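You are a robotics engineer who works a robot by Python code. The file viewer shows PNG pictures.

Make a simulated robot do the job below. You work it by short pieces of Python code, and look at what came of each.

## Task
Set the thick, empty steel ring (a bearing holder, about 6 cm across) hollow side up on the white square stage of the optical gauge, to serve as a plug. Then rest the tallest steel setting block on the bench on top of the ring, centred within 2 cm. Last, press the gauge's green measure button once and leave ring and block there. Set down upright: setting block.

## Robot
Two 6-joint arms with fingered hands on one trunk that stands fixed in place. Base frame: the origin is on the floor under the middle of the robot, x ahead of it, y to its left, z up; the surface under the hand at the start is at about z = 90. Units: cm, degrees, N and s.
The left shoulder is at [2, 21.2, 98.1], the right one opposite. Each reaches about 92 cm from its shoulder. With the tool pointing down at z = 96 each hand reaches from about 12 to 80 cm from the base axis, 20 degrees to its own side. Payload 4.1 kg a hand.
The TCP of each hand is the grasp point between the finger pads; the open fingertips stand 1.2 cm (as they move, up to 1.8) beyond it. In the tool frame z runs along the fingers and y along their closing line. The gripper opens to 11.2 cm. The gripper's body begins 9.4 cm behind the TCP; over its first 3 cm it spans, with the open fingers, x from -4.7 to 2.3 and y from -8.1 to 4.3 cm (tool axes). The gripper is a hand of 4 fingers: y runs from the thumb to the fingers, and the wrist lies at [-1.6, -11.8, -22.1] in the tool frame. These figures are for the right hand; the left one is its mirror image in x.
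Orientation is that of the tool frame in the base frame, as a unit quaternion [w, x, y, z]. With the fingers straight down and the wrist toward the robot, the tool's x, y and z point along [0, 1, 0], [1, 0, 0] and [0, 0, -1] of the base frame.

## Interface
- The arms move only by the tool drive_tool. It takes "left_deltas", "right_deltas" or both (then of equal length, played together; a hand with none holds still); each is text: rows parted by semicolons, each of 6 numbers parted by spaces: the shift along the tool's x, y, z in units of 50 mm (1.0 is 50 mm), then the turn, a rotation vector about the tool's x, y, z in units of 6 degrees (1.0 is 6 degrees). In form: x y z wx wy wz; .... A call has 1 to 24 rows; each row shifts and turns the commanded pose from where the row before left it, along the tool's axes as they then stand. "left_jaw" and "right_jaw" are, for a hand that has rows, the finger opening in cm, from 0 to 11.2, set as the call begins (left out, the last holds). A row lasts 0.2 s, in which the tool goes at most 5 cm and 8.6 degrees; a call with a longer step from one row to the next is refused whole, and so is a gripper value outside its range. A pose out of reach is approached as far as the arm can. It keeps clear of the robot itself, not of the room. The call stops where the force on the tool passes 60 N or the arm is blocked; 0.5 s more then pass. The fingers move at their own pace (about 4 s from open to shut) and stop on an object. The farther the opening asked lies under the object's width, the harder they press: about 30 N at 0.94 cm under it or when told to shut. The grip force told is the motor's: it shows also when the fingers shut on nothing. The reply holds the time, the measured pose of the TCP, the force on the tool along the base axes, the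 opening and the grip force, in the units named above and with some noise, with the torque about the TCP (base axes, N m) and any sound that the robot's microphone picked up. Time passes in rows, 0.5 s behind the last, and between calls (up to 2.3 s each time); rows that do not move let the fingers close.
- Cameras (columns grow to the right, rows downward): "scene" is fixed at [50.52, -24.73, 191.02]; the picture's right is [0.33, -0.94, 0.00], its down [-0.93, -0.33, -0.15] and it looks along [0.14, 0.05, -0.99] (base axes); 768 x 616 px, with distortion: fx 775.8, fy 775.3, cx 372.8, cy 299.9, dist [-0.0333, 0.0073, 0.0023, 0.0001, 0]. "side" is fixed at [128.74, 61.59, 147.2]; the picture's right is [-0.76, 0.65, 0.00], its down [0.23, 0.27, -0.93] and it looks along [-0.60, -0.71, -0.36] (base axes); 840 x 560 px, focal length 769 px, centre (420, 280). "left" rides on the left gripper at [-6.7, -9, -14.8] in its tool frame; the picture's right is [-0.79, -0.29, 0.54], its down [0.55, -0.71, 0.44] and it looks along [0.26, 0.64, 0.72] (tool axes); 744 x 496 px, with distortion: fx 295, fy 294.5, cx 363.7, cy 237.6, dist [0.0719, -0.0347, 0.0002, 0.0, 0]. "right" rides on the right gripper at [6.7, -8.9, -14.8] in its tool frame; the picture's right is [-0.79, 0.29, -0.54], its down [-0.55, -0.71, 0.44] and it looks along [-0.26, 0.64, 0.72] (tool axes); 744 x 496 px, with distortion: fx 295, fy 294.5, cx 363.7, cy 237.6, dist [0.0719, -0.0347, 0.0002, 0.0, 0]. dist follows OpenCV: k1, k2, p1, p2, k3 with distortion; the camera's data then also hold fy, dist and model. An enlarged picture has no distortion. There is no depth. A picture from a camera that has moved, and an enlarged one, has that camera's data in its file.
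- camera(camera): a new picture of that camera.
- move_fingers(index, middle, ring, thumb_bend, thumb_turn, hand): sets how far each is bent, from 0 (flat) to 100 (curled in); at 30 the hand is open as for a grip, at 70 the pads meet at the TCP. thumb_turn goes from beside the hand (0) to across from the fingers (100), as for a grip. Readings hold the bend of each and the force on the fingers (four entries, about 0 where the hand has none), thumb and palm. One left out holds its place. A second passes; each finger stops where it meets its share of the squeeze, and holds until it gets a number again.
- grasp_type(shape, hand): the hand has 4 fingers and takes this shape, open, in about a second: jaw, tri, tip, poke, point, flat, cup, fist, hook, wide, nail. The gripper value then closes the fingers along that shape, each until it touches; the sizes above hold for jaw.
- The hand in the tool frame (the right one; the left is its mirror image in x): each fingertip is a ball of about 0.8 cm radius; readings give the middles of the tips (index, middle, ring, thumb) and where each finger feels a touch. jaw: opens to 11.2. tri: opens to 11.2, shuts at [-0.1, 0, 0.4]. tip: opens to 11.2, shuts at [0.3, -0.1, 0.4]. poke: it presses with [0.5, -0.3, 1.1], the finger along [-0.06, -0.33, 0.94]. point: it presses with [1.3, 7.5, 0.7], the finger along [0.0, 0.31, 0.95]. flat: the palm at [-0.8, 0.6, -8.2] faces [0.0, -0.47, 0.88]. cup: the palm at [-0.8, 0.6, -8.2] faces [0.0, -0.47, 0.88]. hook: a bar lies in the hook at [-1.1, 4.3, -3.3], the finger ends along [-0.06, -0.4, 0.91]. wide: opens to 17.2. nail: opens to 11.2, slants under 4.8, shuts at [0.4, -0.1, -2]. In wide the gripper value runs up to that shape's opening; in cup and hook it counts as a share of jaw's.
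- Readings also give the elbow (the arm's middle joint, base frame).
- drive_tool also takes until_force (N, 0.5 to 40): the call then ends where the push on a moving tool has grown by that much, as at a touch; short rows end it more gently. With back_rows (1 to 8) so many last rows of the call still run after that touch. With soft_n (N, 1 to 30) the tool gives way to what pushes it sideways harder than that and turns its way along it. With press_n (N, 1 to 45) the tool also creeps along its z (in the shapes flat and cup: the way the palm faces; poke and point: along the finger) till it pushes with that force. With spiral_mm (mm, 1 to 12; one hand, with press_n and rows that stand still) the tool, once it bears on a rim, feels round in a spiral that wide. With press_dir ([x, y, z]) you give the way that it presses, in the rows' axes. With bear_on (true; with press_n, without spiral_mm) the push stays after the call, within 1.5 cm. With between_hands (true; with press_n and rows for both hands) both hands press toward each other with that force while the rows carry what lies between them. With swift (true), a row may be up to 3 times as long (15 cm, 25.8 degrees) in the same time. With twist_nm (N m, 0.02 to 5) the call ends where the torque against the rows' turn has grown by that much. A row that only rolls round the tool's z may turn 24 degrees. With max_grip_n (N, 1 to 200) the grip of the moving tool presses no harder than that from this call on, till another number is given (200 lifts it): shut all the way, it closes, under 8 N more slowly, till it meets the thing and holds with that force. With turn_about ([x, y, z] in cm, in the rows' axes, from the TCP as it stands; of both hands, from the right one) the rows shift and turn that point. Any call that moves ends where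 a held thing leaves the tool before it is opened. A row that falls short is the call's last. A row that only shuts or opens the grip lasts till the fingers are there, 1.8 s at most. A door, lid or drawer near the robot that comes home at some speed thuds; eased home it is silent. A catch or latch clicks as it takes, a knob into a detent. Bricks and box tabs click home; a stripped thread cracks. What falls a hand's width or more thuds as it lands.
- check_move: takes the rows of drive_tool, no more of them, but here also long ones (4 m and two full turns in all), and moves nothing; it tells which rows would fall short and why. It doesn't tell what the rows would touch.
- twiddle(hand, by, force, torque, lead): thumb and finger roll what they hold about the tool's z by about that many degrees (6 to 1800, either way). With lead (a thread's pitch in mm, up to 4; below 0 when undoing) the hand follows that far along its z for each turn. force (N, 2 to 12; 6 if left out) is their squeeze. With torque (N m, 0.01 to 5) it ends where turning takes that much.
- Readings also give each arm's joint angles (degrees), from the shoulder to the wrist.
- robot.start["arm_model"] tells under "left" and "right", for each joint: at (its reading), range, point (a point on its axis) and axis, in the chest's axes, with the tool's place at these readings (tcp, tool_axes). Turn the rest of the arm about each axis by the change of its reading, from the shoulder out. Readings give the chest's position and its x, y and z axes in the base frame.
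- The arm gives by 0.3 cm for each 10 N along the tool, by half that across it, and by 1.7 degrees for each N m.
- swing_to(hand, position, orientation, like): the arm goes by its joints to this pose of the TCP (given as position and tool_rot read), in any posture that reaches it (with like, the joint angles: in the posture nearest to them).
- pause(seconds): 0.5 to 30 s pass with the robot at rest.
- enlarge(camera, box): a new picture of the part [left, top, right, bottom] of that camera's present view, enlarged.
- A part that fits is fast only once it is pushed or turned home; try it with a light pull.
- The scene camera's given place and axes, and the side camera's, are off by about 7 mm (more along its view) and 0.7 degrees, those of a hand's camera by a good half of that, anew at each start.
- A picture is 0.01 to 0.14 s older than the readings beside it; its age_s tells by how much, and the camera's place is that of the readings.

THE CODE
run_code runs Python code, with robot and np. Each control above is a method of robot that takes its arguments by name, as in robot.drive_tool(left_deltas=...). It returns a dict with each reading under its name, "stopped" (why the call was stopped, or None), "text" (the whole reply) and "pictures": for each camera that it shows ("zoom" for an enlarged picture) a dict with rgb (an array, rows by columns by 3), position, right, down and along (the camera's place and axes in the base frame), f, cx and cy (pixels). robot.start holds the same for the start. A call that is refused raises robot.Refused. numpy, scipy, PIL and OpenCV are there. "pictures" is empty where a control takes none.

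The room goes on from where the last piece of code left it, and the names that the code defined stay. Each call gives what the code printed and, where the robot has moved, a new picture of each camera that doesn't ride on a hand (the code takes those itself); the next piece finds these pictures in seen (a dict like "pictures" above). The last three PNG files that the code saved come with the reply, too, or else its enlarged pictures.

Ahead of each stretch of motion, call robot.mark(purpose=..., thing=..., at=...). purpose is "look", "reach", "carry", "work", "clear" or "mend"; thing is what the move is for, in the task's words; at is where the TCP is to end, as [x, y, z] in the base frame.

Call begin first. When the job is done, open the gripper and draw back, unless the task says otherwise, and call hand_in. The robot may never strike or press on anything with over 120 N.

Request:
begin()

```text
The code runs in /workdir/runs/start0.
time: 0.0
left_position: [39.26, 1.08, 120.71]
left_tool_rot: [0.0, 0.824, 0.567, 0.0]
left_ft_force: [-0.2, 0.1, 0.5]
left_wrist_torque: [0.0, 0.02, 0.0]
left_grip_width: 11.14
left_grasp_force: 0.1
left_shape: jaw
left_bend: [30.0, 30.0, 30.0, 30.0, 97.0]
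left_finger forces: [0.0, 0.0, 0.0, 0.1, 0.0, 0.0]
left_fingertips: [[-1.2, 6.34, 0.43], [1.08, 6.42, 0.47], [3.43, 6.46, 0.02], [-0.01, -6.36, 0.28]]
left_joint angles: [-54.7, 10.0, 0.0, 92.1, -33.7, 64.3, 38.9]
left_elbow: [7.81, 25.91, 134.68]
right_position: [33.88, -38.54, 125.17]
right_tool_rot: [0.0, 0.824, 0.567, 0.0]
right_ft_force: [0.0, 0.3, 0.4]
right_wrist_torque: [-0.01, -0.01, -0.01]
right_grip_width: 11.16
right_grasp_force: 0.1
right_shape: jaw
right_bend: [30.0, 30.0, 30.0, 30.0, 97.0]
right_finger forces: [0.0, 0.0, 0.1, 0.1, 0.1, 0.0]
right_fingertips: [[1.17, 6.27, 0.41], [-1.1, 6.49, 0.39], [-3.35, 6.41, -0.04], [-0.01, -6.38, 0.23]]
right_joint angles: [-21.8, -13.9, 0.0, 90.0, -41.3, 80.0, 34.7]
right_elbow: [-3.35, -35.82, 132.28]
chest position: [0.07, -0.1, 98.15]
chest axes: [[1.0, 0.0, 0.0], [0.0, 1.0, 0.0], [0.0, 0.0, 1.0]]
at 0 s; pictures: scene, side
```

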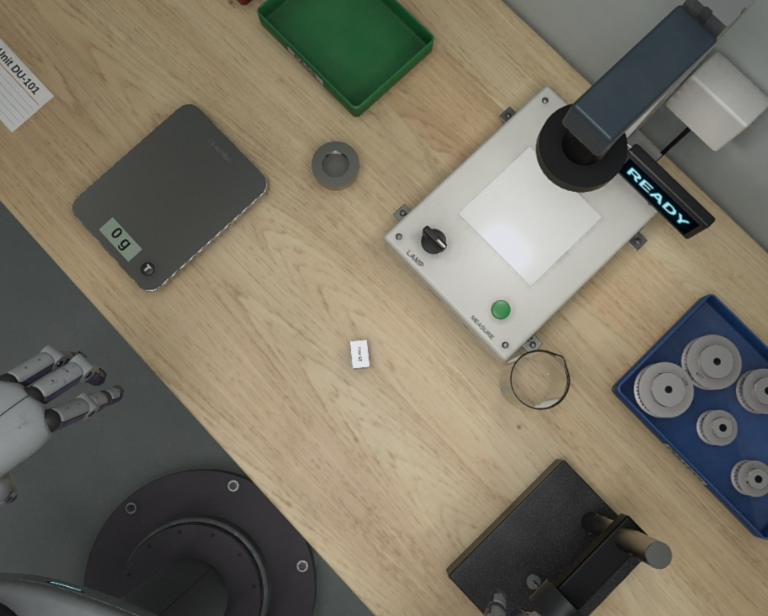

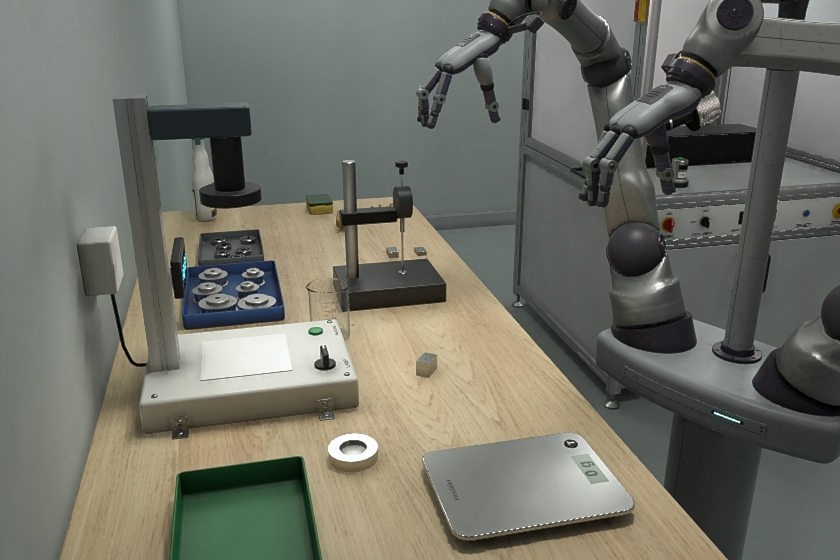

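```python
print(robot.start.keys())
for k,v in robot.start['pictures'].items():
    print(k,{a:b for a,b in v.items() if a!='rgb'})
print(robot.start['arm_model'])
from PIL import Image
def enl(cam,box,name):
    r=robot.enlarge(camera=cam,box=box)
    p=r['pictures']['zoom']
    Image.fromarray(p['rgb']).save(name)
    print(name,p['rgb'].shape,{a:b for a,b in p.items() if a!='rgb'})
    return p
z1=enl('side',[360,220,450,280],'z1.png')
z2=enl('side',[385,335,475,395],'z2.png')
z3=enl('side',[305,420,405,486],'z3.png')
```

```text
dict_keys(['stopped', 'text', 'time', 'left_position', 'left_tool_rot', 'left_ft_force', 'left_wrist_torque', 'left_grip_width', 'left_grasp_force', 'left_shape', 'left_bend', 'left_finger forces', 'left_fingertips', 'left_joint angles', 'left_elbow', 'right_position', 'right_tool_rot', 'right_ft_force', 'right_wrist_torque', 'right_grip_width', 'right_grasp_force', 'right_shape', 'right_bend', 'right_finger forces', 'right_fingertips', 'right_joint angles', 'right_elbow', 'chest position', 'chest axes', 'pictures', 'arm_model'])
scene {'position': array([ 50.52, -24.73, 191.02]), 'right': array([ 0.3324, -0.9431,  0.    ]), 'down': array([-0.9327, -0.3287, -0.1483]), 'along': array([ 0.1399,  0.0493, -0.9889]), 'f': 775.8, 'cx': 372.8, 'cy': 299.9, 'fy': 775.3, 'dist': array([-0.0333,  0.0073,  0.0023,  0.0001,  0.    ]), 'model': 'radial', 'age_s': 0.129}
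right {'position': array([ 27.83, -29.01, 139.98]), 'right': array([-0.0152, -0.842 ,  0.5392]), 'down': array([-0.8613, -0.2629, -0.4348]), 'along': array([ 0.5079, -0.4711, -0.7212]), 'f': 295.0, 'cx': 363.7, 'cy': 237.6, 'fy': 294.5, 'dist': array([ 0.0719, -0.0347,  0.0002,  0.    ,  0.    ]), 'model': 'radial', 'age_s': 0.12}
left {'position': array([ 28.51,  -2.06, 135.39]), 'right': array([-0.55  , -0.6379, -0.5391]), 'down': array([-0.4662,  0.77  , -0.4356]), 'along': array([ 0.6929,  0.0118, -0.7209]), 'f': 295.0, 'cx': 363.7, 'cy': 237.6, 'fy': 294.5, 'dist': array([ 0.0719, -0.0347,  0.0002,  0.    ,  0.    ]), 'model': 'radial', 'age_s': 0.1}
side {'position': array([128.74,  61.59, 147.2 ]), 'right': array([-0.7621,  0.6474,  0.    ]), 'down': array([ 0.2311,  0.272 , -0.9341]), 'along': array([-0.6048, -0.7119, -0.3569]), 'f': 769.3, 'cx': 420.0, 'cy': 280.0, 'age_s': 0.119}
{'left': {'at': [-54.72, 10.04, 0.0, 92.11, -33.73, 64.31, 38.91], 'range': [[-129.0, 129.0], [-84.0, 118.0], [0.0, 0.0], [2.0, 147.0], [-164.0, 164.0], [-115.0, 115.0], [-172.0, 172.0]], 'point': [[2.0, 15.66, -15.14], [2.0, 21.19, 0.0], [3.12, 23.47, 10.87], [7.81, 25.82, 36.65], [13.33, 19.07, 40.89], [28.78, 6.8, 44.7], [32.72, 5.3, 39.11]], 'axis': [[0.0, 0.3429, 0.9394], [0.8164, 0.5425, -0.198], [0.0, 0.0, 0.0], [0.8164, 0.5425, -0.198], [-0.5646, 0.8219, -0.0758], [0.7465, 0.5477, 0.378], [-0.5621, 0.215, 0.7986]], 'slides': [False, False, False, False, False, False, False], 'tcp': [39.23, 1.04, 22.56], 'tool_axes': [[0.3572, 0.934, -0.0001], [0.9341, -0.3571, 0.0], [0.0, -0.0001, -1.0]]}, 'right': {'at': [-21.79, -13.94, 0.0, 90.04, -41.35, 80.05, 34.72], 'range': [[-129.0, 129.0], [-84.0, 118.0], [0.0, 0.0], [2.0, 147.0], [-164.0, 164.0], [-115.0, 115.0], [-172.0, 172.0]], 'point':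 [[2.0, -15.66, -15.14], [2.0, -21.19, 0.0], [-0.5, -25.85, 9.84], [-3.05, -35.78, 34.07], [4.23, -34.99, 40.4], [22.27, -35.92, 49.22], [26.2, -37.43, 43.63]], 'axis': [[0.0, 0.3429, -0.9394], [-0.3712, 0.8723, 0.3184], [0.0, 0.0, 0.0], [-0.3712, 0.8723, 0.3184], [0.9014, 0.2561, 0.3493], [-0.1313, 0.9301, -0.3432], [0.5623, -0.2152, -0.7985]], 'slides': [False, False, False, False, False, False, False], 'tcp': [33.9, -38.61, 27.09], 'tool_axes': [[0.3572, 0.934, -0.0003], [0.9341, -0.3572, 0.0003], [0.0002, -0.0004, -1.0]]}}
z1.png (560, 840, 3) {'position': array([128.74,  61.59, 147.2 ]), 'right': array([-0.7621,  0.6474,  0.    ]), 'down': array([ 0.2311,  0.272 , -0.9341]), 'along': array([-0.6048, -0.7119, -0.3569]), 'f': 7180.1, 'cx': 560.0, 'cy': 560.0, 'age_s': 0.119}
z2.png (560, 840, 3) {'position': array([128.74,  61.59, 147.2 ]), 'right': array([-0.7621,  0.6474,  0.    ]), 'down': array([ 0.2311,  0.272 , -0.9341]), 'along': array([-0.6048, -0.7119, -0.3569]), 'f': 7180.1, 'cx': 326.7, 'cy': -513.3, 'age_s': 0.119}
z3.png (560, 840, 3) {'position': array([128.74,  61.59, 147.2 ]), 'right': array([-0.7621,  0.6474,  0.    ]), 'down': array([ 0.2311,  0.272 , -0.9341]), 'along': array([-0.6048, -0.7119, -0.3569]), 'f': 6462.1, 'cx': 966.0, 'cy': -1173.2, 'age_s': 0.119}
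at 0 s; pictures: z1.png, z2.png, z3.png
```

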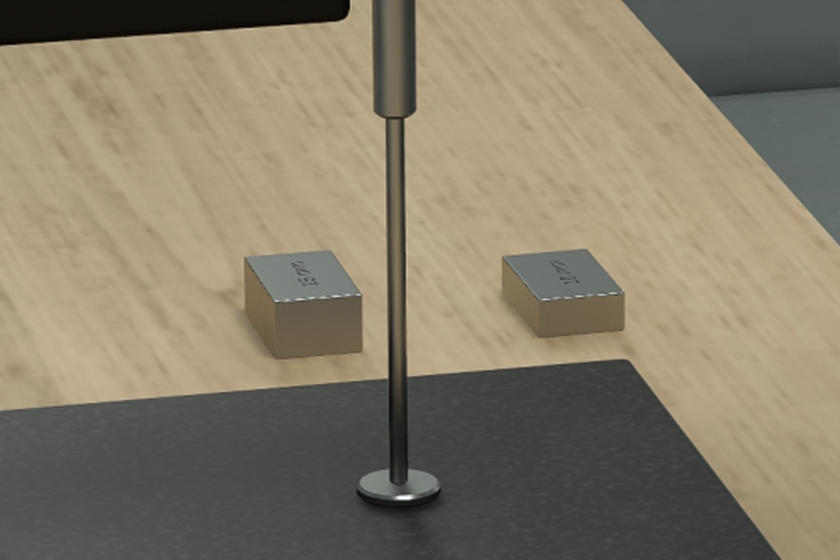

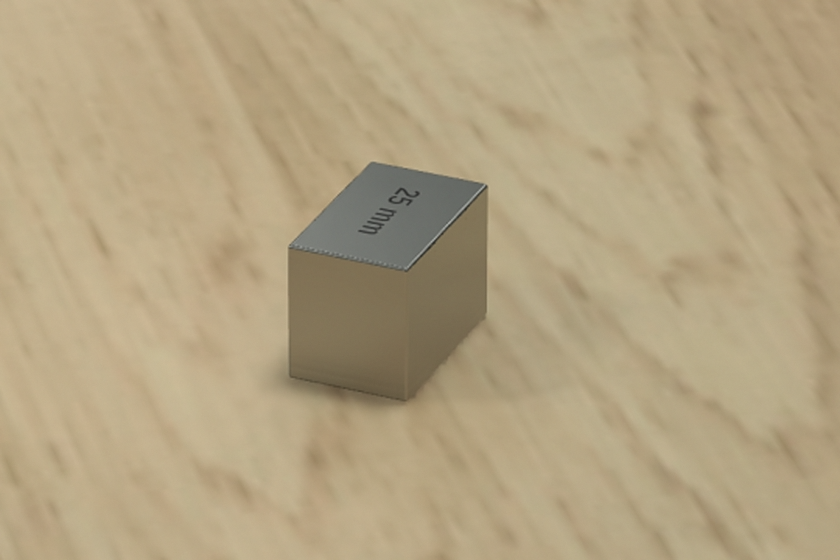

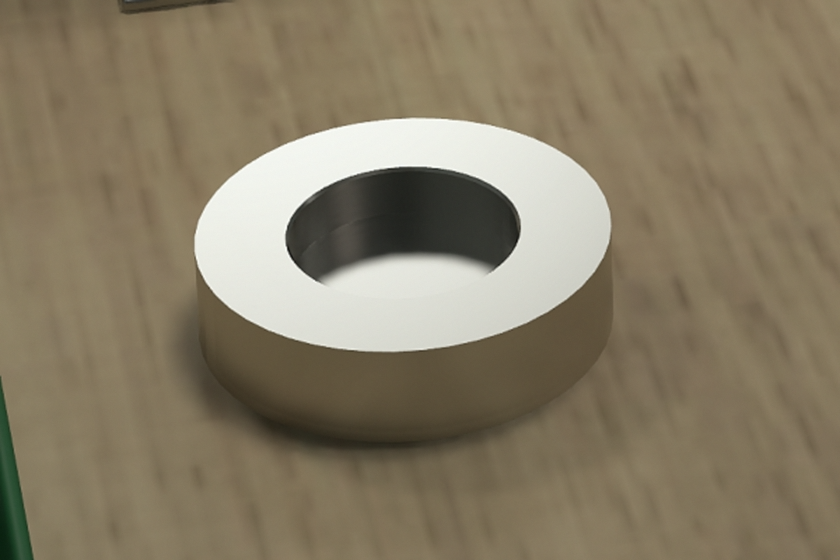

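```python
for c in ['left','right']:
    p=robot.camera(camera=c)['pictures'][c]
    Image.fromarray(p['rgb']).resize((1116,744)).save(c+'.png')
z4=enl('side',[160,150,460,350],'z4.png')
```

```text
z4.png (560, 840, 3) {'position': array([128.74,  61.59, 147.2 ]), 'right': array([-0.7621,  0.6474,  0.    ]), 'down': array([ 0.2311,  0.272 , -0.9341]), 'along': array([-0.6048, -0.7119, -0.3569]), 'f': 2154.0, 'cx': 728.0, 'cy': 364.0, 'age_s': 0.119}
at 0 s; pictures: left.png, right.png, z4.png
```

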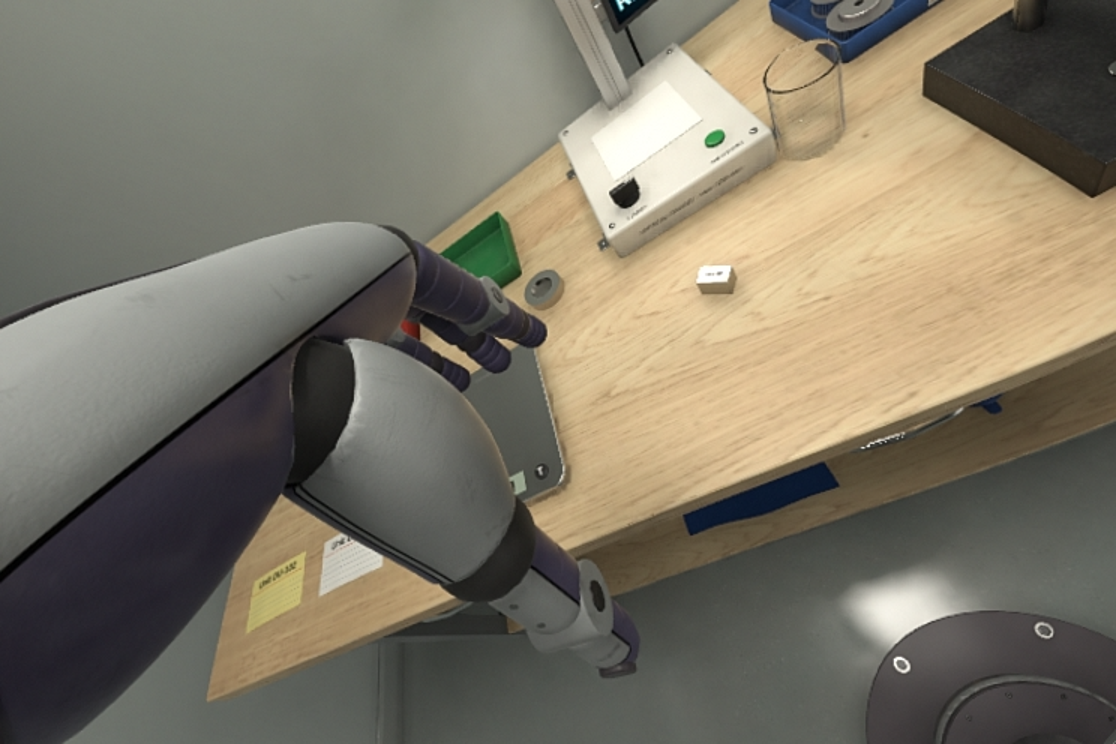

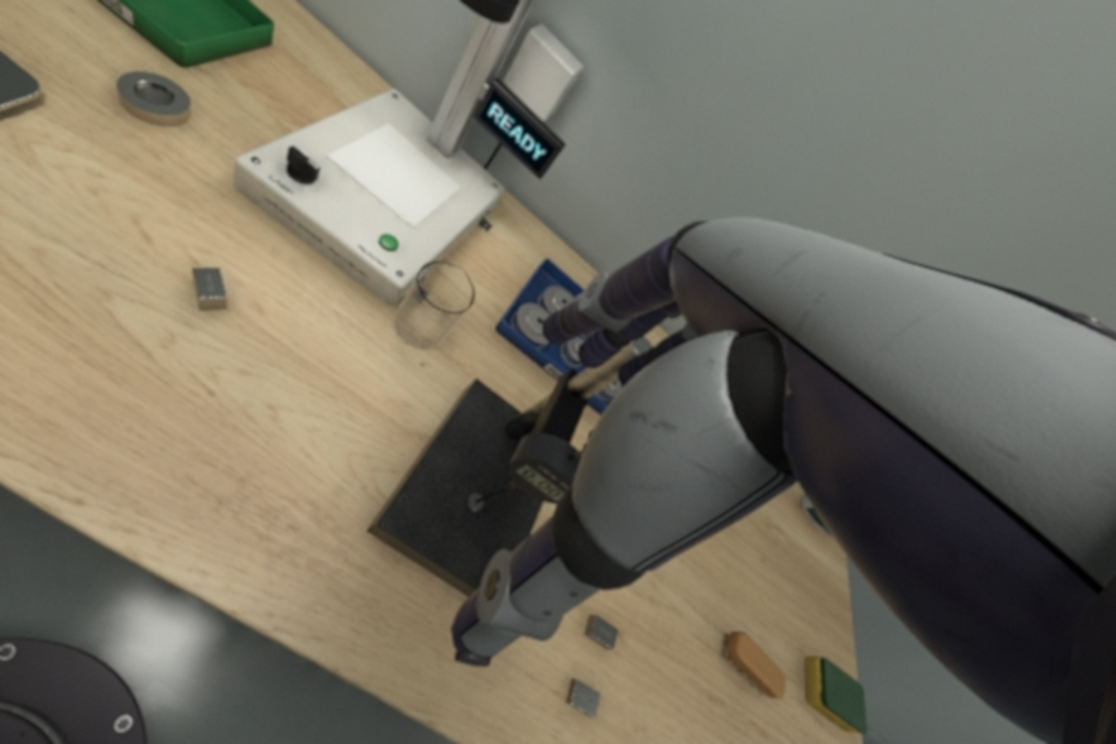

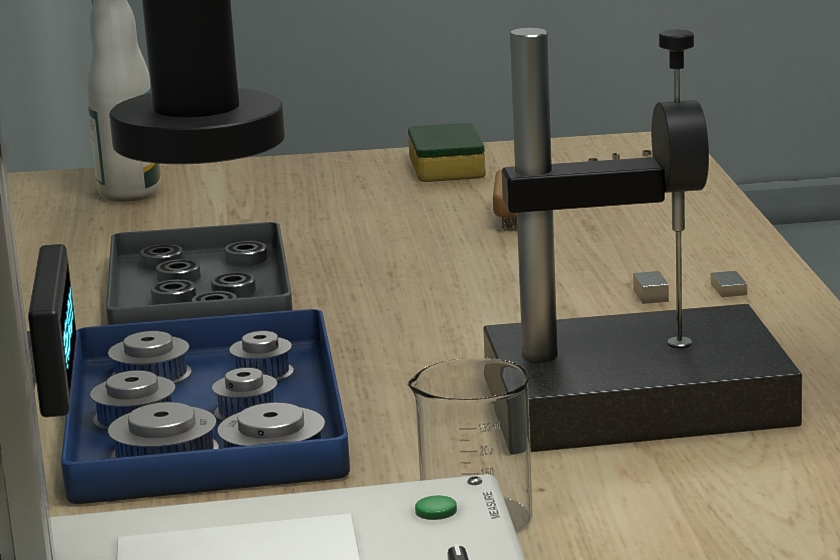

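```python
s1=enl('scene',[285,125,385,205],'s1.png')
s2=enl('scene',[310,314,410,394],'s2.png')
s3=enl('scene',[370,70,745,371],'s3.png')
```

```text
s1.png (614, 768, 3) {'position': array([ 50.52, -24.73, 191.02]), 'right': array([ 0.3324, -0.9431,  0.    ]), 'down': array([-0.9327, -0.3287, -0.1483]), 'along': array([ 0.1399,  0.0493, -0.9889]), 'f': 5915.0, 'cx': 673.1, 'cy': 1339.1, 'age_s': 0.129}
s2.png (614, 768, 3) {'position': array([ 50.52, -24.73, 191.02]), 'right': array([ 0.3324, -0.9431,  0.    ]), 'down': array([-0.9327, -0.3287, -0.1483]), 'along': array([ 0.1399,  0.0493, -0.9889]), 'f': 5952.2, 'cx': 482.1, 'cy': -108.0, 'age_s': 0.129}
s3.png (614, 768, 3) {'position': array([ 50.52, -24.73, 191.02]), 'right': array([ 0.3324, -0.9431,  0.    ]), 'down': array([-0.9327, -0.3287, -0.1483]), 'along': array([ 0.1399,  0.0493, -0.9889]), 'f': 1565.4, 'cx': 6.9, 'cy': 470.5, 'age_s': 0.129}
at 0 s; pictures: s1.png, s2.png, s3.png
```

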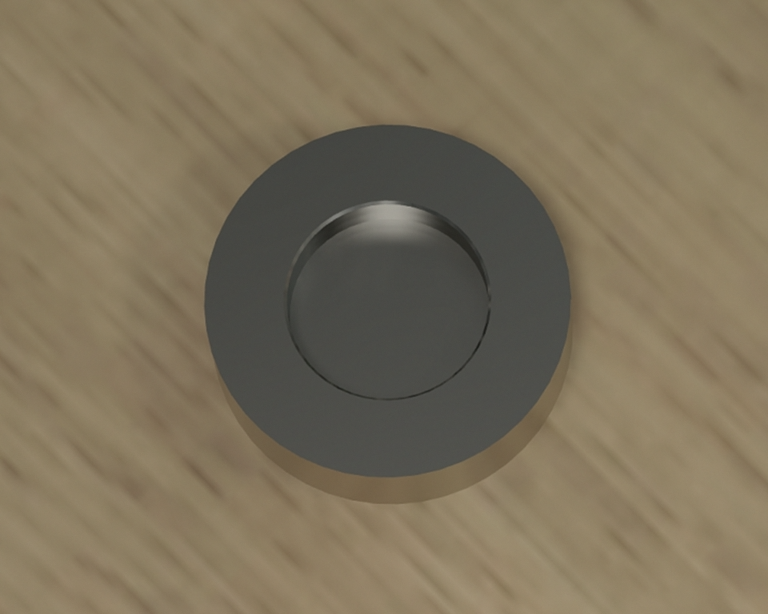

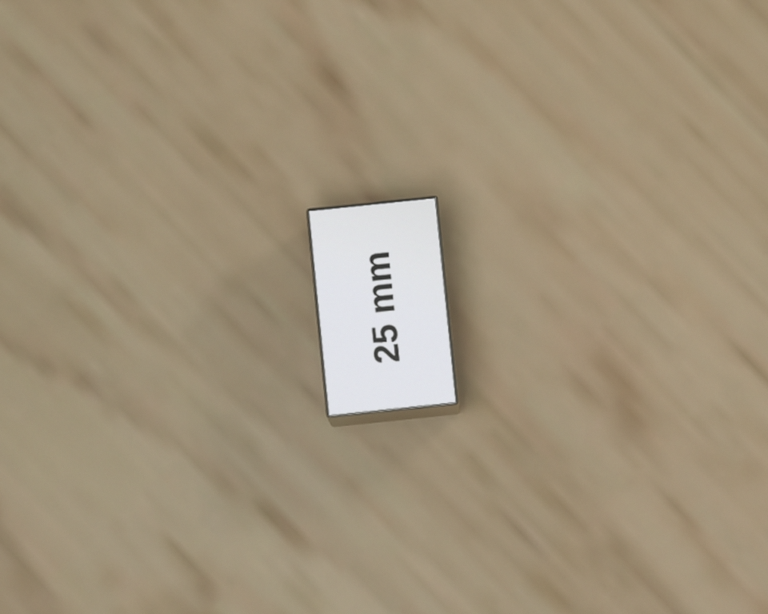

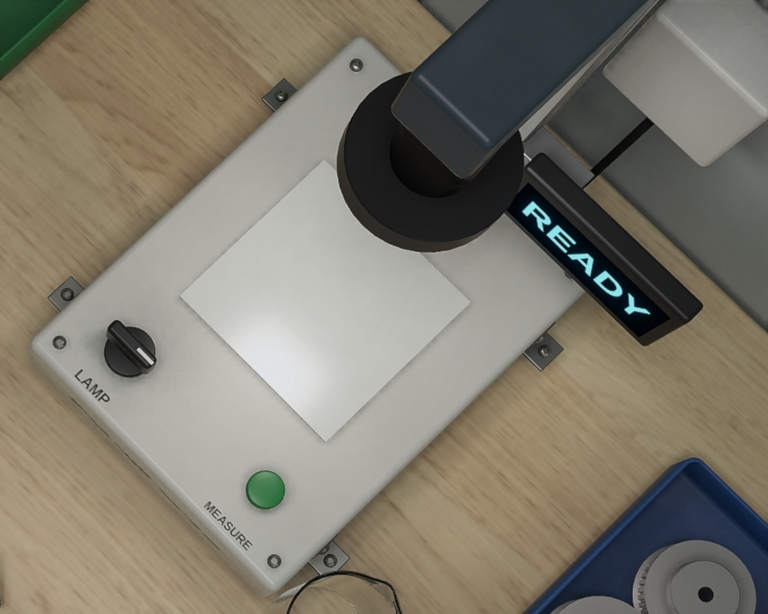

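```python
g_side=enl('side',[130,290,370,450],'g1.png')
g_left=enl('left',[340,10,580,210],'g2.png')
g_right=enl('right',[60,30,360,230],'g3.png')
```

```text
g1.png (560, 840, 3) {'position': array([128.74,  61.59, 147.2 ]), 'right': array([-0.7621,  0.6474,  0.    ]), 'down': array([ 0.2311,  0.272 , -0.9341]), 'along': array([-0.6048, -0.7119, -0.3569]), 'f': 2692.5, 'cx': 1015.0, 'cy': -35.0, 'age_s': 0.119}
g2.png (500, 744, 3) {'position': array([ 28.51,  -2.06, 135.39]), 'right': array([-0.55  , -0.6379, -0.5391]), 'down': array([-0.4662,  0.77  , -0.4356]), 'along': array([ 0.6929,  0.0118, -0.7209]), 'f': 758.4, 'cx': 131.8, 'cy': 569.4, 'age_s': 0.1}
g3.png (500, 744, 3) {'position': array([ 27.83, -29.01, 139.98]), 'right': array([-0.0152, -0.842 ,  0.5392]), 'down': array([-0.8613, -0.2629, -0.4348]), 'along': array([ 0.5079, -0.4711, -0.7212]), 'f': 753.8, 'cx': 753.0, 'cy': 518.5, 'age_s': 0.12}
at 0 s; pictures: g1.png, g2.png, g3.png
```

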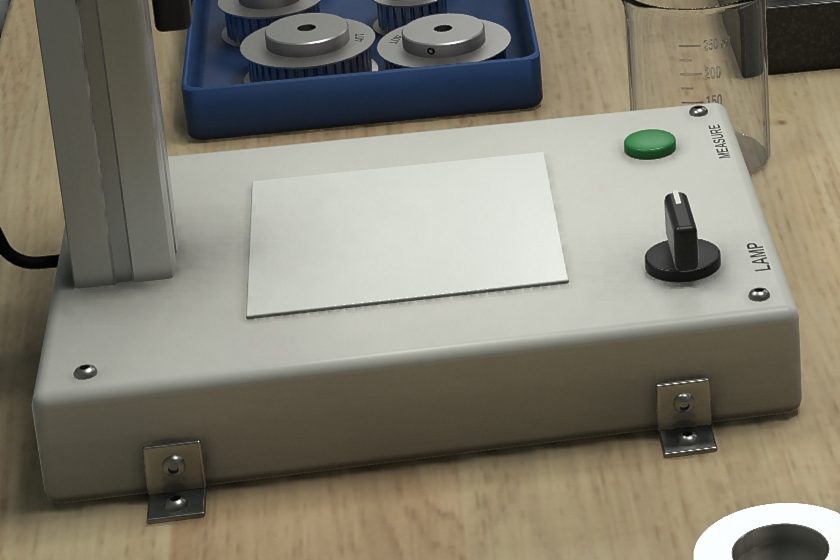

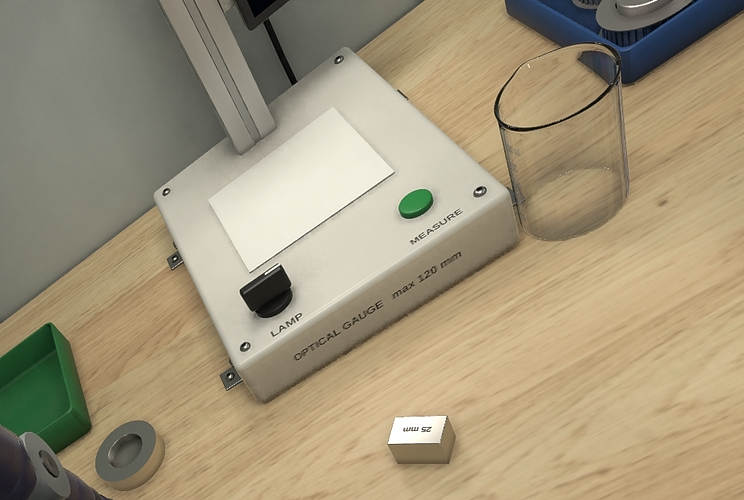

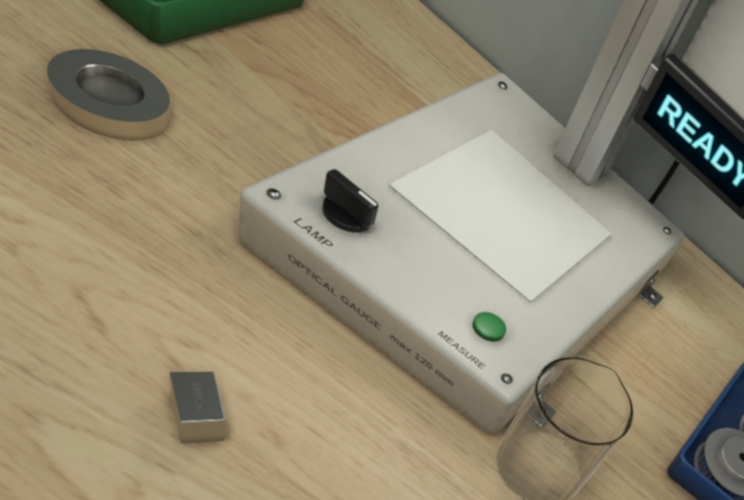

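```python
h_side=enl('side',[100,85,300,218],'h1.png')
h2=enl('side',[340,180,440,246],'h2.png')
h3=enl('left',[130,130,430,330],'h3.png')
```

```text
h1.png (560, 840, 3) {'position': array([128.74,  61.59, 147.2 ]), 'right': array([-0.7621,  0.6474,  0.    ]), 'down': array([ 0.2311,  0.272 , -0.9341]), 'along': array([-0.6048, -0.7119, -0.3569]), 'f': 3231.0, 'cx': 1344.0, 'cy': 819.7, 'age_s': 0.119}
h2.png (560, 840, 3) {'position': array([128.74,  61.59, 147.2 ]), 'right': array([-0.7621,  0.6474,  0.    ]), 'down': array([ 0.2311,  0.272 , -0.9341]), 'along': array([-0.6048, -0.7119, -0.3569]), 'f': 6462.1, 'cx': 672.0, 'cy': 842.8, 'age_s': 0.119}
h3.png (500, 744, 3) {'position': array([ 28.51,  -2.06, 135.39]), 'right': array([-0.55  , -0.6379, -0.5391]), 'down': array([-0.4662,  0.77  , -0.4356]), 'along': array([ 0.6929,  0.0118, -0.7209]), 'f': 744.7, 'cx': 574.8, 'cy': 268.9, 'age_s': 0.1}
at 0 s; pictures: h1.png, h2.png, h3.png
```

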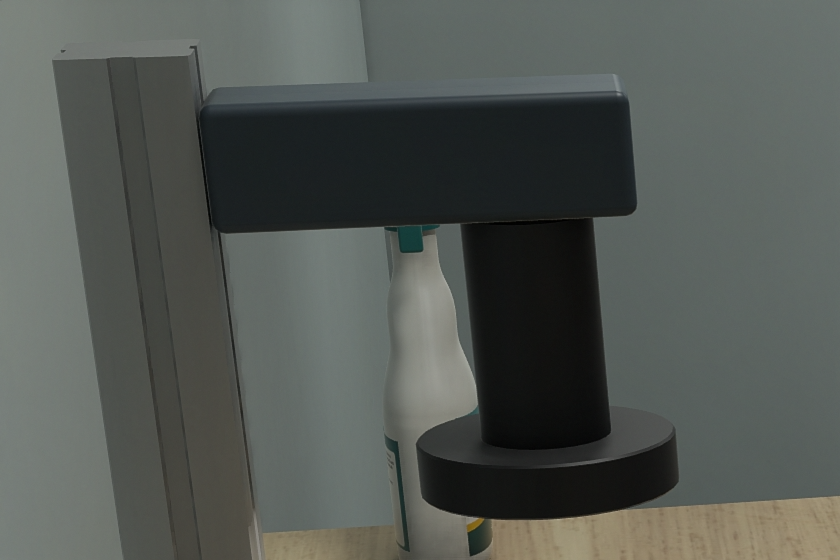

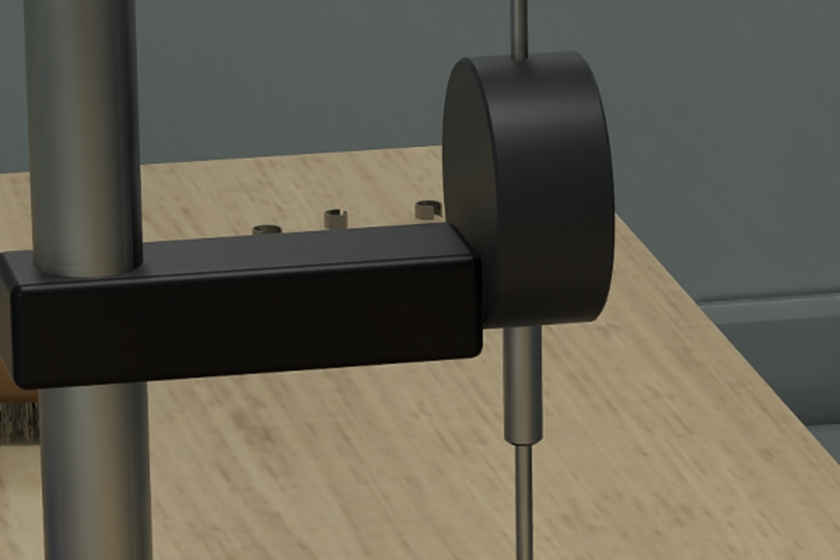

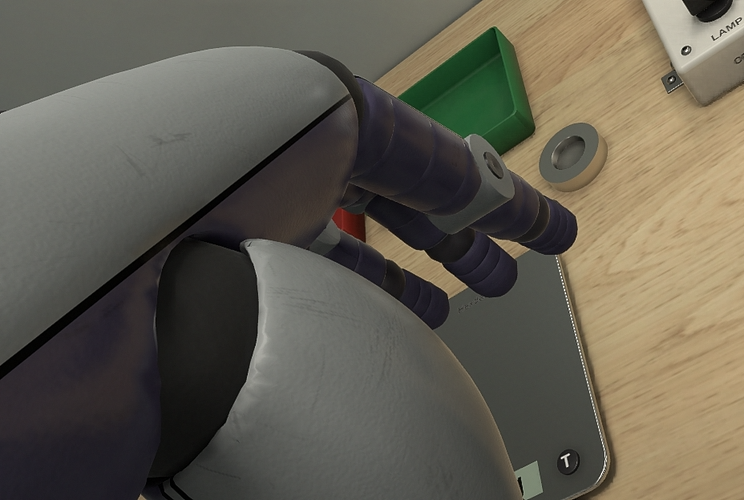

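```python
from scipy.spatial.transform import Rotation as Rot, Slerp
from scipy.optimize import least_squares
np.set_printoptions(precision=2,suppress=True,linewidth=150)
def q2R(q): return Rot.from_quat([q[1],q[2],q[3],q[0]]).as_matrix()
def R2q(R):
    q=Rot.from_matrix(R).as_quat(); return [q[3],q[0],q[1],q[2]]
for p in (s1,s2,s3): p['cam']='scene'
for p in (z1,z2,z3,z4,g_side,h_side,h2): p['cam']='side'
for p in (g_left,h3): p['cam']='left'
g_right['cam']='right'
g1,g2,g3=g_side,g_left,g_right
obs={
'A':[(s3,180,296),(g1,568,281),(g2,250,271),(g3,390,184)],
'B':[(s3,326,441),(g1,544,152),(g2,394,172),(g3,531,299)],
'C':[(s3,470,301),(g1,253,182),(g2,333,107),(g3,610,234)],
'D':[(s3,324,160),(g1,247,316),(g2,208,200),(g3,491,130)],
'S1':[(s3,59,342),(g1,759,293),(g2,245,346),(g3,273,193)],
'S2':[(s3,274,561),(g1,698,110),(g2,480,191),(g3,507,378)],
'S4':[(s3,356,65),(g1,85,371),(g2,166,191),(g3,502,85)],
'S3':[(g2,339,59),(g3,667,230)],
'btn':[(s3,265,489),(g1,650,140),(g2,416,202),(g3,490,324)],
'ring':[(s1,388,301),(z3,403,232),(g2,126,451),(g3,109,84),(h3,569,152)],
'P1':[(s2,308,210),(z2,408,270),(g2,388,443),(g3,170,373)],
'P2':[(s2,437,197),(z2,289,247),(g2,395,416),(g3,213,373)],
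'P3':[(s2,456,403),(z2,372,162),(g2,447,417),(g3,225,419)],
'P4':[(s2,328,416),(z2,488,184),(g2,440,443),(g3,180,421)],
}
cams=['scene','side','left','right']
corr={c:np.zeros(6) for c in cams}
def campose(p,cr=None):
    cr=corr if cr is None else cr
    R=np.array([p['right'],p['down'],p['along']]).T
    U,_,Vt=np.linalg.svd(R); R=U@Vt
    c=cr[p['cam']]
    return np.array(p['position'])+R@c[:3], R@Rot.from_rotvec(np.radians(c[3:])).as_matrix()
def proj(p,X,cr=None):
    o,R=campose(p,cr); v=(np.array(X)-o)@R
    return np.stack([p['cx']+p['f']*v[...,0]/v[...,2],p['cy']+p['f']*v[...,1]/v[...,2]],-1)
def ray(p,u,v):
    o,R=campose(p); d=R@np.array([(u-p['cx'])/p['f'],(v-p['cy'])/p['f'],1]); return o,d/np.linalg.norm(d)
def onz(p,u,v,z):
    o,d=ray(p,u,v); return o+d*(z-o[2])/d[2]
def tri(ob):
    A=np.zeros((3,3));b=np.zeros(3)
    for p,u,v in ob:
        o,d=ray(p,u,v);M=np.eye(3)-np.outer(d,d);A+=M;b+=M@o
    return np.linalg.solve(A,b)
def BA(obs,fixed={}):
    names=list(obs)
    x0=np.concatenate([np.concatenate([corr[c] for c in cams])]+[tri(obs[n]) if n not in fixed else fixed[n][0] for n in names])
    def res(x):
        cr={c:x[6*i:6*i+6] for i,c in enumerate(cams)}
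        P={n:x[24+3*i:27+3*i] for i,n in enumerate(names)}
        r=[]
        for c in cams:
            s=1 if c in('scene','side') else 0.55
            r+=list(cr[c]/(s*np.array([.4,.4,.7,.4,.4,.4])))
        for n in names:
            for p,u,v in obs[n]:
                r+=list((proj(p,P[n],cr)-[u,v])/(1.0 if p['f']<3000 else 2.0))
            if n in fixed: r+=list((P[n]-fixed[n][0])/fixed[n][1])
        for grp in (['A','B','C','D'],['S1','S2','S3','S4'],['P1','P2','P3','P4']):
            zs=np.array([P[n][2] for n in grp]); r+=list((zs-zs.mean())/0.02)
        return np.array(r)
    s=least_squares(res,x0)
    for i,c in enumerate(cams): corr[c]=s.x[6*i:6*i+6]
    cov=np.linalg.inv(s.jac.T@s.jac); sd=np.sqrt(np.diag(cov))
    P={n:s.x[24+3*i:27+3*i] for i,n in enumerate(names)}
    print('rms',np.sqrt(np.mean(s.fun**2)),'max',abs(s.fun).max())
    for c in cams: print(c,corr[c])
    for i,n in enumerate(names): print(n,P[n],sd[24+3*i:27+3*i])
    return P
P=BA(obs)
stage=np.mean([P[n] for n in 'ABCD'],0); print('stage',stage,np.linalg.norm(P['A']-P['B']),np.linalg.norm(P['C']-P['B']),np.degrees(np.arctan2(*(P['D']-P['A'])[1::-1])))
blk=np.mean([P['P%d'%i] for i in (1,2,3,4)],0); print('blk',blk,np.linalg.norm(P['P1']-P['P2']),np.linalg.norm(P['P1']-P['P4']),np.degrees(np.arctan2(*(P['P1']+P['P2']-P['P3']-P['P4'])[1::-1])))
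zr=P['ring'][2]
print('ring D',np.linalg.norm(onz(s1,205,301,zr)-onz(s1,571,301,zr)),'bore',np.linalg.norm(onz(s1,285,301,zr)-onz(s1,492,301,zr)))
e=onz(z3,403,351,zr)
for h in (1.6,1.8,2.0): print(h,proj(z3,e-[0,0,h]))
print('blk bottom',proj(z2,P['P1']-[0,0,2.5]))
```

```text
rms 0.46211182350715857 max 1.3764225928254632
scene [ 0.25  0.06 -0.11  0.12 -0.1  -0.39]
side [ 0.11 -0.44 -0.3  -0.1  -0.05  0.1 ]
left [-0.05  0.05  0.13 -0.07  0.   -0.14]
right [-0.07  0.05  0.25 -0.17  0.18  0.16]
A [ 78.37 -26.47  95.37] [0.28 0.21 0.3 ]
B [ 72.62 -37.96  95.39] [0.27 0.23 0.3 ]
C [ 84.16 -43.73  95.38] [0.31 0.26 0.3 ]
D [ 89.91 -32.22  95.38] [0.32 0.23 0.3 ]
S1 [ 72.98 -20.33  95.36] [0.26 0.2  0.3 ]
S2 [ 64.48 -37.34  95.36] [0.24 0.23 0.3 ]
S4 [ 96.68 -32.19  95.36] [0.35 0.24 0.3 ]
S3 [ 88.21 -49.19  95.36] [0.36 0.29 0.3 ]
btn [ 68.46 -35.39  95.67] [0.25 0.22 0.3 ]
ring [80.27 -8.89 91.8 ] [0.28 0.2  0.3 ]
P1 [ 58.58 -18.96  92.68] [0.22 0.19 0.31]
P2 [ 59.52 -20.89  92.68] [0.22 0.19 0.31]
P3 [ 56.42 -22.34  92.68] [0.22 0.19 0.31]
P4 [ 55.49 -20.42  92.69] [0.21 0.19 0.31]
stage [ 81.26 -35.1   95.38] 12.845037800673483 12.90041334153155 -26.464160157695435
blk [ 57.5  -20.65  92.68] 2.1485669742480953 3.414401370557229 25.26709709642467
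ring D 6.387182271585107 bore 3.612422298268485
1.6 [406.53 441.28]
1.8 [406.97 452.49]
2.0 [407.41 463.68]
blk bottom [406.94 402.71]
at 0 s; pictures: none, as the robot has not moved
```

```python
# obstacles
head_top=tri([(s3,431,155),(h_side,546,436)]); print('ring light top',head_top,'r',np.linalg.norm(onz(s3,337,160,head_top[2])-onz(s3,524,160,head_top[2]))/2)
e=onz(h_side,550,468,head_top[2]); print([ (h,proj(h_side,e-[0,0,h])) for h in (1.5,2,2.5)])
print('knob top',tri([(s3,131,345),(g1,679,199),(g2,261,278)]))
print('beaker rim',tri([(z4,471,379),(g2,558,87),(g3,584,401)]))
sc=dict(robot.start['pictures']['scene']);sc['cam']='scene'
sd=dict(robot.start['pictures']['side']);sd['cam']='side'
print('dial post top',tri([(sc,660,556),(z4,529,33)]))
print('dial foot',tri([(sc,535,583),(z4,679,341)]))
print('display',tri([(s3,700,305),(z4,55,247)]))
am=robot.start['arm_model']['right']; chest=np.array(robot.start['chest position'])
def fk(q):
    R=np.eye(3);t=np.zeros(3);pts=[]
    for i in range(7):
        a=np.array(am['axis'][i]);p=np.array(am['point'][i])
        pts.append(R@p+t+chest)
        if np.linalg.norm(a)<.5: continue
        Ri=Rot.from_rotvec(a/np.linalg.norm(a)*np.radians(q[i]-am['at'][i])).as_matrix()
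        t=t+R@(p-Ri@p);R=R@Ri
    return R@np.array(am['tcp'])+t+chest, R@np.array(am['tool_axes']).T, np.array(pts)
idx=[0,1,3,4,5,6]
def ik(p,R,q0):
    lo=np.array(am['range'])[idx,0];hi=np.array(am['range'])[idx,1]
    def full(x):
        q=np.zeros(7);q[idx]=x;return q
    def r(x):
        a,B,_=fk(full(x));return np.r_[a-p,20*Rot.from_matrix(B@R.T).as_rotvec()]
    s=least_squares(r,np.clip(np.array(q0,float)[idx],lo+.1,hi-.1),bounds=(lo,hi))
    return full(s.x),np.linalg.norm(s.fun)
def toolR(az,th,ph):
    # az: heading of closing line; th: finger side up; ph: -x side down
    R0=np.array([[0,1,0],[1,0,0],[0,0,-1.]]).T
    return Rot.from_euler('z',az,degrees=True).as_matrix()@R0@Rot.from_euler('x',-th,degrees=True).as_matrix()@Rot.from_euler('y',ph,degrees=True).as_matrix()
def rows_from(poses,p0,R0):
    out=[]
    for p,R in poses:
        d=R0.T@(np.array(p)-p0)/5; w=np.degrees(Rot.from_matrix(R0.T@R).as_rotvec())/6
        out.append(' '.join('%.4f'%v for v in np.r_[d,w])); p0=np.array(p,float);R0=R
    return '; '.join(out)
cp=np.array(robot.start['right_position']);cR=q2R(robot.start['right_tool_rot']);q0=robot.start['right_joint angles']
W=np.array([-1.6,-11.8,-22.1])
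for th,ph in [(0,0),(4,15),(6,19),(7,22),(8,25),(0,30),(0,35),(15,0),(20,0)]:
    w=toolR(0,th,ph)@W; off=np.degrees(np.arctan2(-w[1],-w[0]))
    R=toolR(-10-off,th,ph); p=stage+[0,0,2.2]
    q,e=ik(p,R,q0)
    print(th,ph,'az',round(-10-off),w,q,round(e,2))
    print('   ',robot.check_move(right_deltas=rows_from([(p,R)],cp,cR))['text'])
```

```text
ring light top [ 81.26 -34.93 121.24] r 4.3513197240697785
[(1.5, array([554.21, 513.41])), (2, array([555.6 , 528.45])), (2.5, array([556.99, 543.43]))]
knob top [ 73.67 -24.69  98.12]
beaker rim [ 61.31 -41.93  99.6 ]
dial post top [ 47.68 -54.04 117.12]
dial foot [ 38.74 -49.76  94.45]
display [ 82.63 -52.2  110.22]
0 0 az -18 [-11.8  -1.6  22.1] [ -1.47  64.87   0.    20.94 -35.19  52.48  22.76] 3.3
    right hand would fall short: row 1 (row 1: the arm is stretched; short by 8.5 cm and 0.0 degrees; no clear posture reaches the last pose from here; it does with the tool turned by [-9.0, -29.0, 0.0] degrees about the base axes)
right fingertips at the last pose, as now bent (base frame): [[87.7, -35.9, 97.2], [87.0, -38.2, 97.2], [86.3, -40.3, 97.6], [75.2, -33.2, 97.4]]
4 15 az -39 [-13.23  -7.27  20.06] [ -0.95  65.21   0.    21.67 -38.97  51.4   49.55] 0.94
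    right hand would fall short: row 1 (row 1: the arm is stretched; short by 2.9 cm and 1.0 degrees; no clear posture reaches the last pose from here; it does with the tool turned by [4.0, -29.0, -4.0] degrees about the base axes)
right fingertips at the last pose, as now bent (base frame): [[87.0, -38.1, 97.9], [85.7, -39.9, 97.3], [84.3, -41.8, 97.1], [76.3, -31.1, 96.9]]
6 19 az -42 [-13.87  -8.71  19.03] [ -0.61  62.75   0.    28.26 -41.91  47.05  57.36] 0.0
    every row is in reach
right fingertips at the last pose, as now bent (base frame): [[86.8, -38.4, 98.2], [85.5, -40.2, 97.5], [83.9, -41.9, 97.1], [76.6, -30.9, 96.7]]
7 22 az -45 [-14.14  -9.76  18.31] [  0.19  56.43   0.    44.92 -51.49  37.68  72.27] 0.0
    every row is in reach
right fingertips at the last pose, as now bent (base frame): [[86.6, -38.6, 98.4], [85.3, -40.3, 97.6], [83.7, -42.0, 97.1], [76.8, -30.7, 96.6]]
8 25 az -47 [-14.38 -10.79  17.52] [  1.14  53.21   0.    54.35 -61.17  31.96  85.62] 0.0
    every row is in reach
right fingertips at the last pose, as now bent (base frame): [[86.5, -38.8, 98.6], [85.1, -40.4, 97.6], [83.5, -42.0, 97.0], [77.0, -30.5, 96.5]]
0 30 az -57 [-11.8  -12.44  18.34] [  0.07  56.64   0.    44.25 -50.19  40.68  86.41] 0.0
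    every row is in reach
right fingertips at the last pose, as now bent (base frame): [[85.8, -39.7, 97.8], [84.2, -40.9, 96.7], [82.4, -42.1, 95.9], [77.8, -29.8, 97.4]]
0 35 az -60 [-11.8  -13.99  17.19] [  1.31  52.26   0.    57.13 -62.51  32.82 105.11] 0.0
    every row is in reach
right fingertips at the last pose, as now bent (base frame): [[85.5, -40.0, 97.9], [83.9, -41.0, 96.6], [82.1, -42.1, 95.6], [78.2, -29.6, 97.4]]
15 0 az -15 [-17.12  -1.6   18.29] [ -0.01  56.62   0.    44.14 -48.82  32.74  36.5 ] 0.0
    every row is in reach
right fingertips at the last pose, as now bent (base frame): [[87.6, -35.6, 98.8], [87.1, -37.9, 98.8], [86.3, -40.1, 99.2], [75.4, -33.5, 95.7]]
20 0 az -15 [-18.65  -1.6   16.73] [  2.71  50.98   0.    61.51 -75.96  21.18  63.85] 0.0
    every row is in reach
right fingertips at the last pose, as now bent (base frame): [[87.4, -35.6, 99.3], [86.9, -37.8, 99.4], [86.2, -40.0, 99.8], [75.5, -33.6, 95.2]]
at 0 s; pictures: scene, side
```

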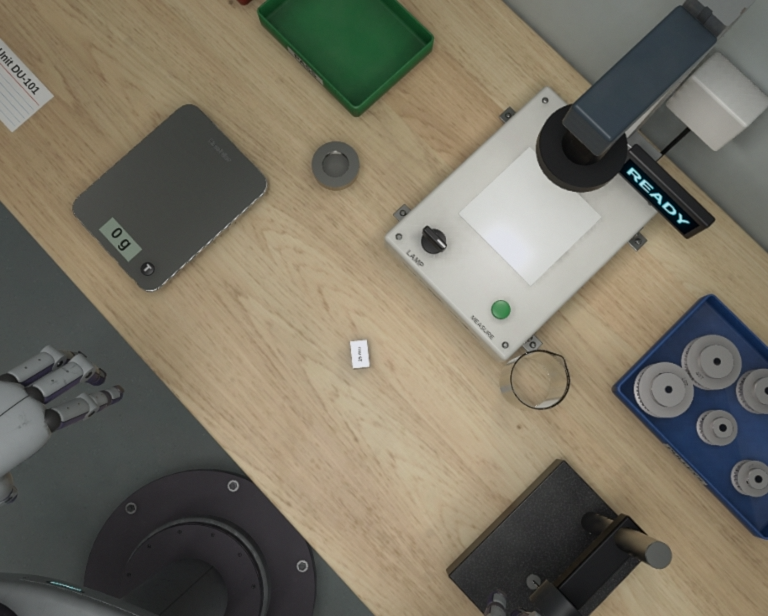

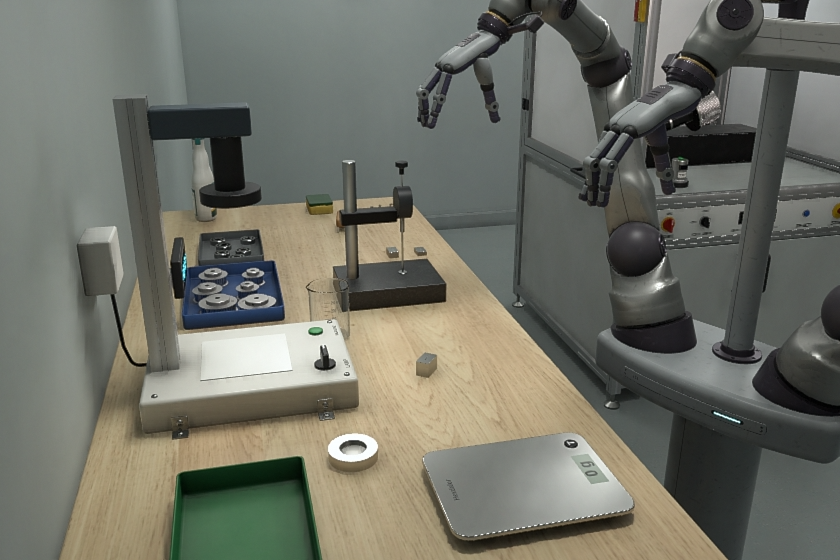

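```python
s4=enl('scene',[230,50,450,226],'s4.png'); s4['cam']='scene'
hz=enl('side',[380,0,590,140],'hz.png')
print('tray corner',tri([(sc,357,107),(sd,302,458)]), tri([(sc,432,38),(sd,177,474)]))
print('scale corner',tri([(sc,267,184),(sd,424,455)]))
Rg=toolR(-42,7,22)
for p in ([80.9,-8.1,91.8],[80.9,-8.1,100],[81.5,-21,101],[81.9,-34.4,100],[81.9,-34.4,97.2]):
    q,e=ik(np.array(p),Rg,q0); print(p,q,round(e,2),fk(q)[2][3])
    print('   ',robot.check_move(right_deltas=rows_from([(p,Rg)],cp,cR))['text'])
```

```text
s4.png (614, 768, 3) {'position': array([ 50.52, -24.73, 191.02]), 'right': array([ 0.33, -0.94,  0.  ]), 'down': array([-0.93, -0.33, -0.15]), 'along': array([ 0.14,  0.05, -0.99]), 'f': 2680.2, 'cx': 498.1, 'cy': 870.0, 'age_s': 0.129}
hz.png (560, 840, 3) {'position': array([128.74,  61.59, 147.2 ]), 'right': array([-0.76,  0.65,  0.  ]), 'down': array([ 0.23,  0.27, -0.93]), 'along': array([-0.6 , -0.71, -0.36]), 'f': 3077.2, 'cx': 160.0, 'cy': 1120.0, 'age_s': 0.119}
tray corner [87.94 -9.09 93.45] [100.82 -15.44  93.52]
scale corner [74.56 -1.4  91.95]
[80.9, -8.1, 91.8] [-18.27  65.55   0.    55.33 -73.77  42.64 108.73] 0.0 [ 35.68 -15.02 113.32]
    every row is in reach
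right fingertips at the last pose, as now bent (base frame): [[86.4, -11.4, 92.6], [85.1, -13.1, 91.8], [83.6, -14.9, 91.3], [76.3, -3.9, 90.8]]
[80.9, -8.1, 100] [-22.04  68.64   0.    32.13 -57.32  54.38  86.24] 0.0 [ 35.43 -12.09 112.34]
    every row is in reach
right fingertips at the last pose, as now bent (base frame): [[86.4, -11.4, 100.8], [85.1, -13.1, 100.0], [83.6, -14.9, 99.5], [76.3, -3.9, 99.0]]
[81.5, -21, 101] [-11.95  58.64   0.    43.36 -55.56  45.45  80.42] 0.0 [ 35.02 -20.32 115.82]
    every row is in reach
right fingertips at the last pose, as now bent (base frame): [[87.0, -24.3, 101.8], [85.7, -26.0, 101.0], [84.3, -27.8, 100.5], [76.9, -16.8, 100.0]]
[81.9, -34.4, 100] [ -1.42  64.06   0.    21.69 -38.5   48.67  54.46] 0.1 [ 37.13 -24.94 110.67]
    right hand would fall short: row 1 (row 1: the arm is stretched; short by 0.5 cm and 0.0 degrees; no clear posture reaches the last pose from here; it does with the tool turned by [2.0, -15.0, -3.0] degrees about the base axes)
right fingertips at the last pose, as now bent (base frame): [[87.4, -37.7, 100.8], [86.1, -39.4, 100.0], [84.6, -41.2, 99.5], [77.3, -30.2, 99.0]]
[81.9, -34.4, 97.2] [ -0.01  58.99   0.    39.34 -46.24  38.58  65.1 ] 0.0 [ 35.85 -26.8  113.24]
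    every row is in reach
right fingertips at the last pose, as now bent (base frame): [[87.4, -37.7, 98.0], [86.1, -39.4, 97.2], [84.7, -41.2, 96.7], [77.3, -30.2, 96.2]]
at 0 s; pictures: scene, side, s4.png, hz.png
```

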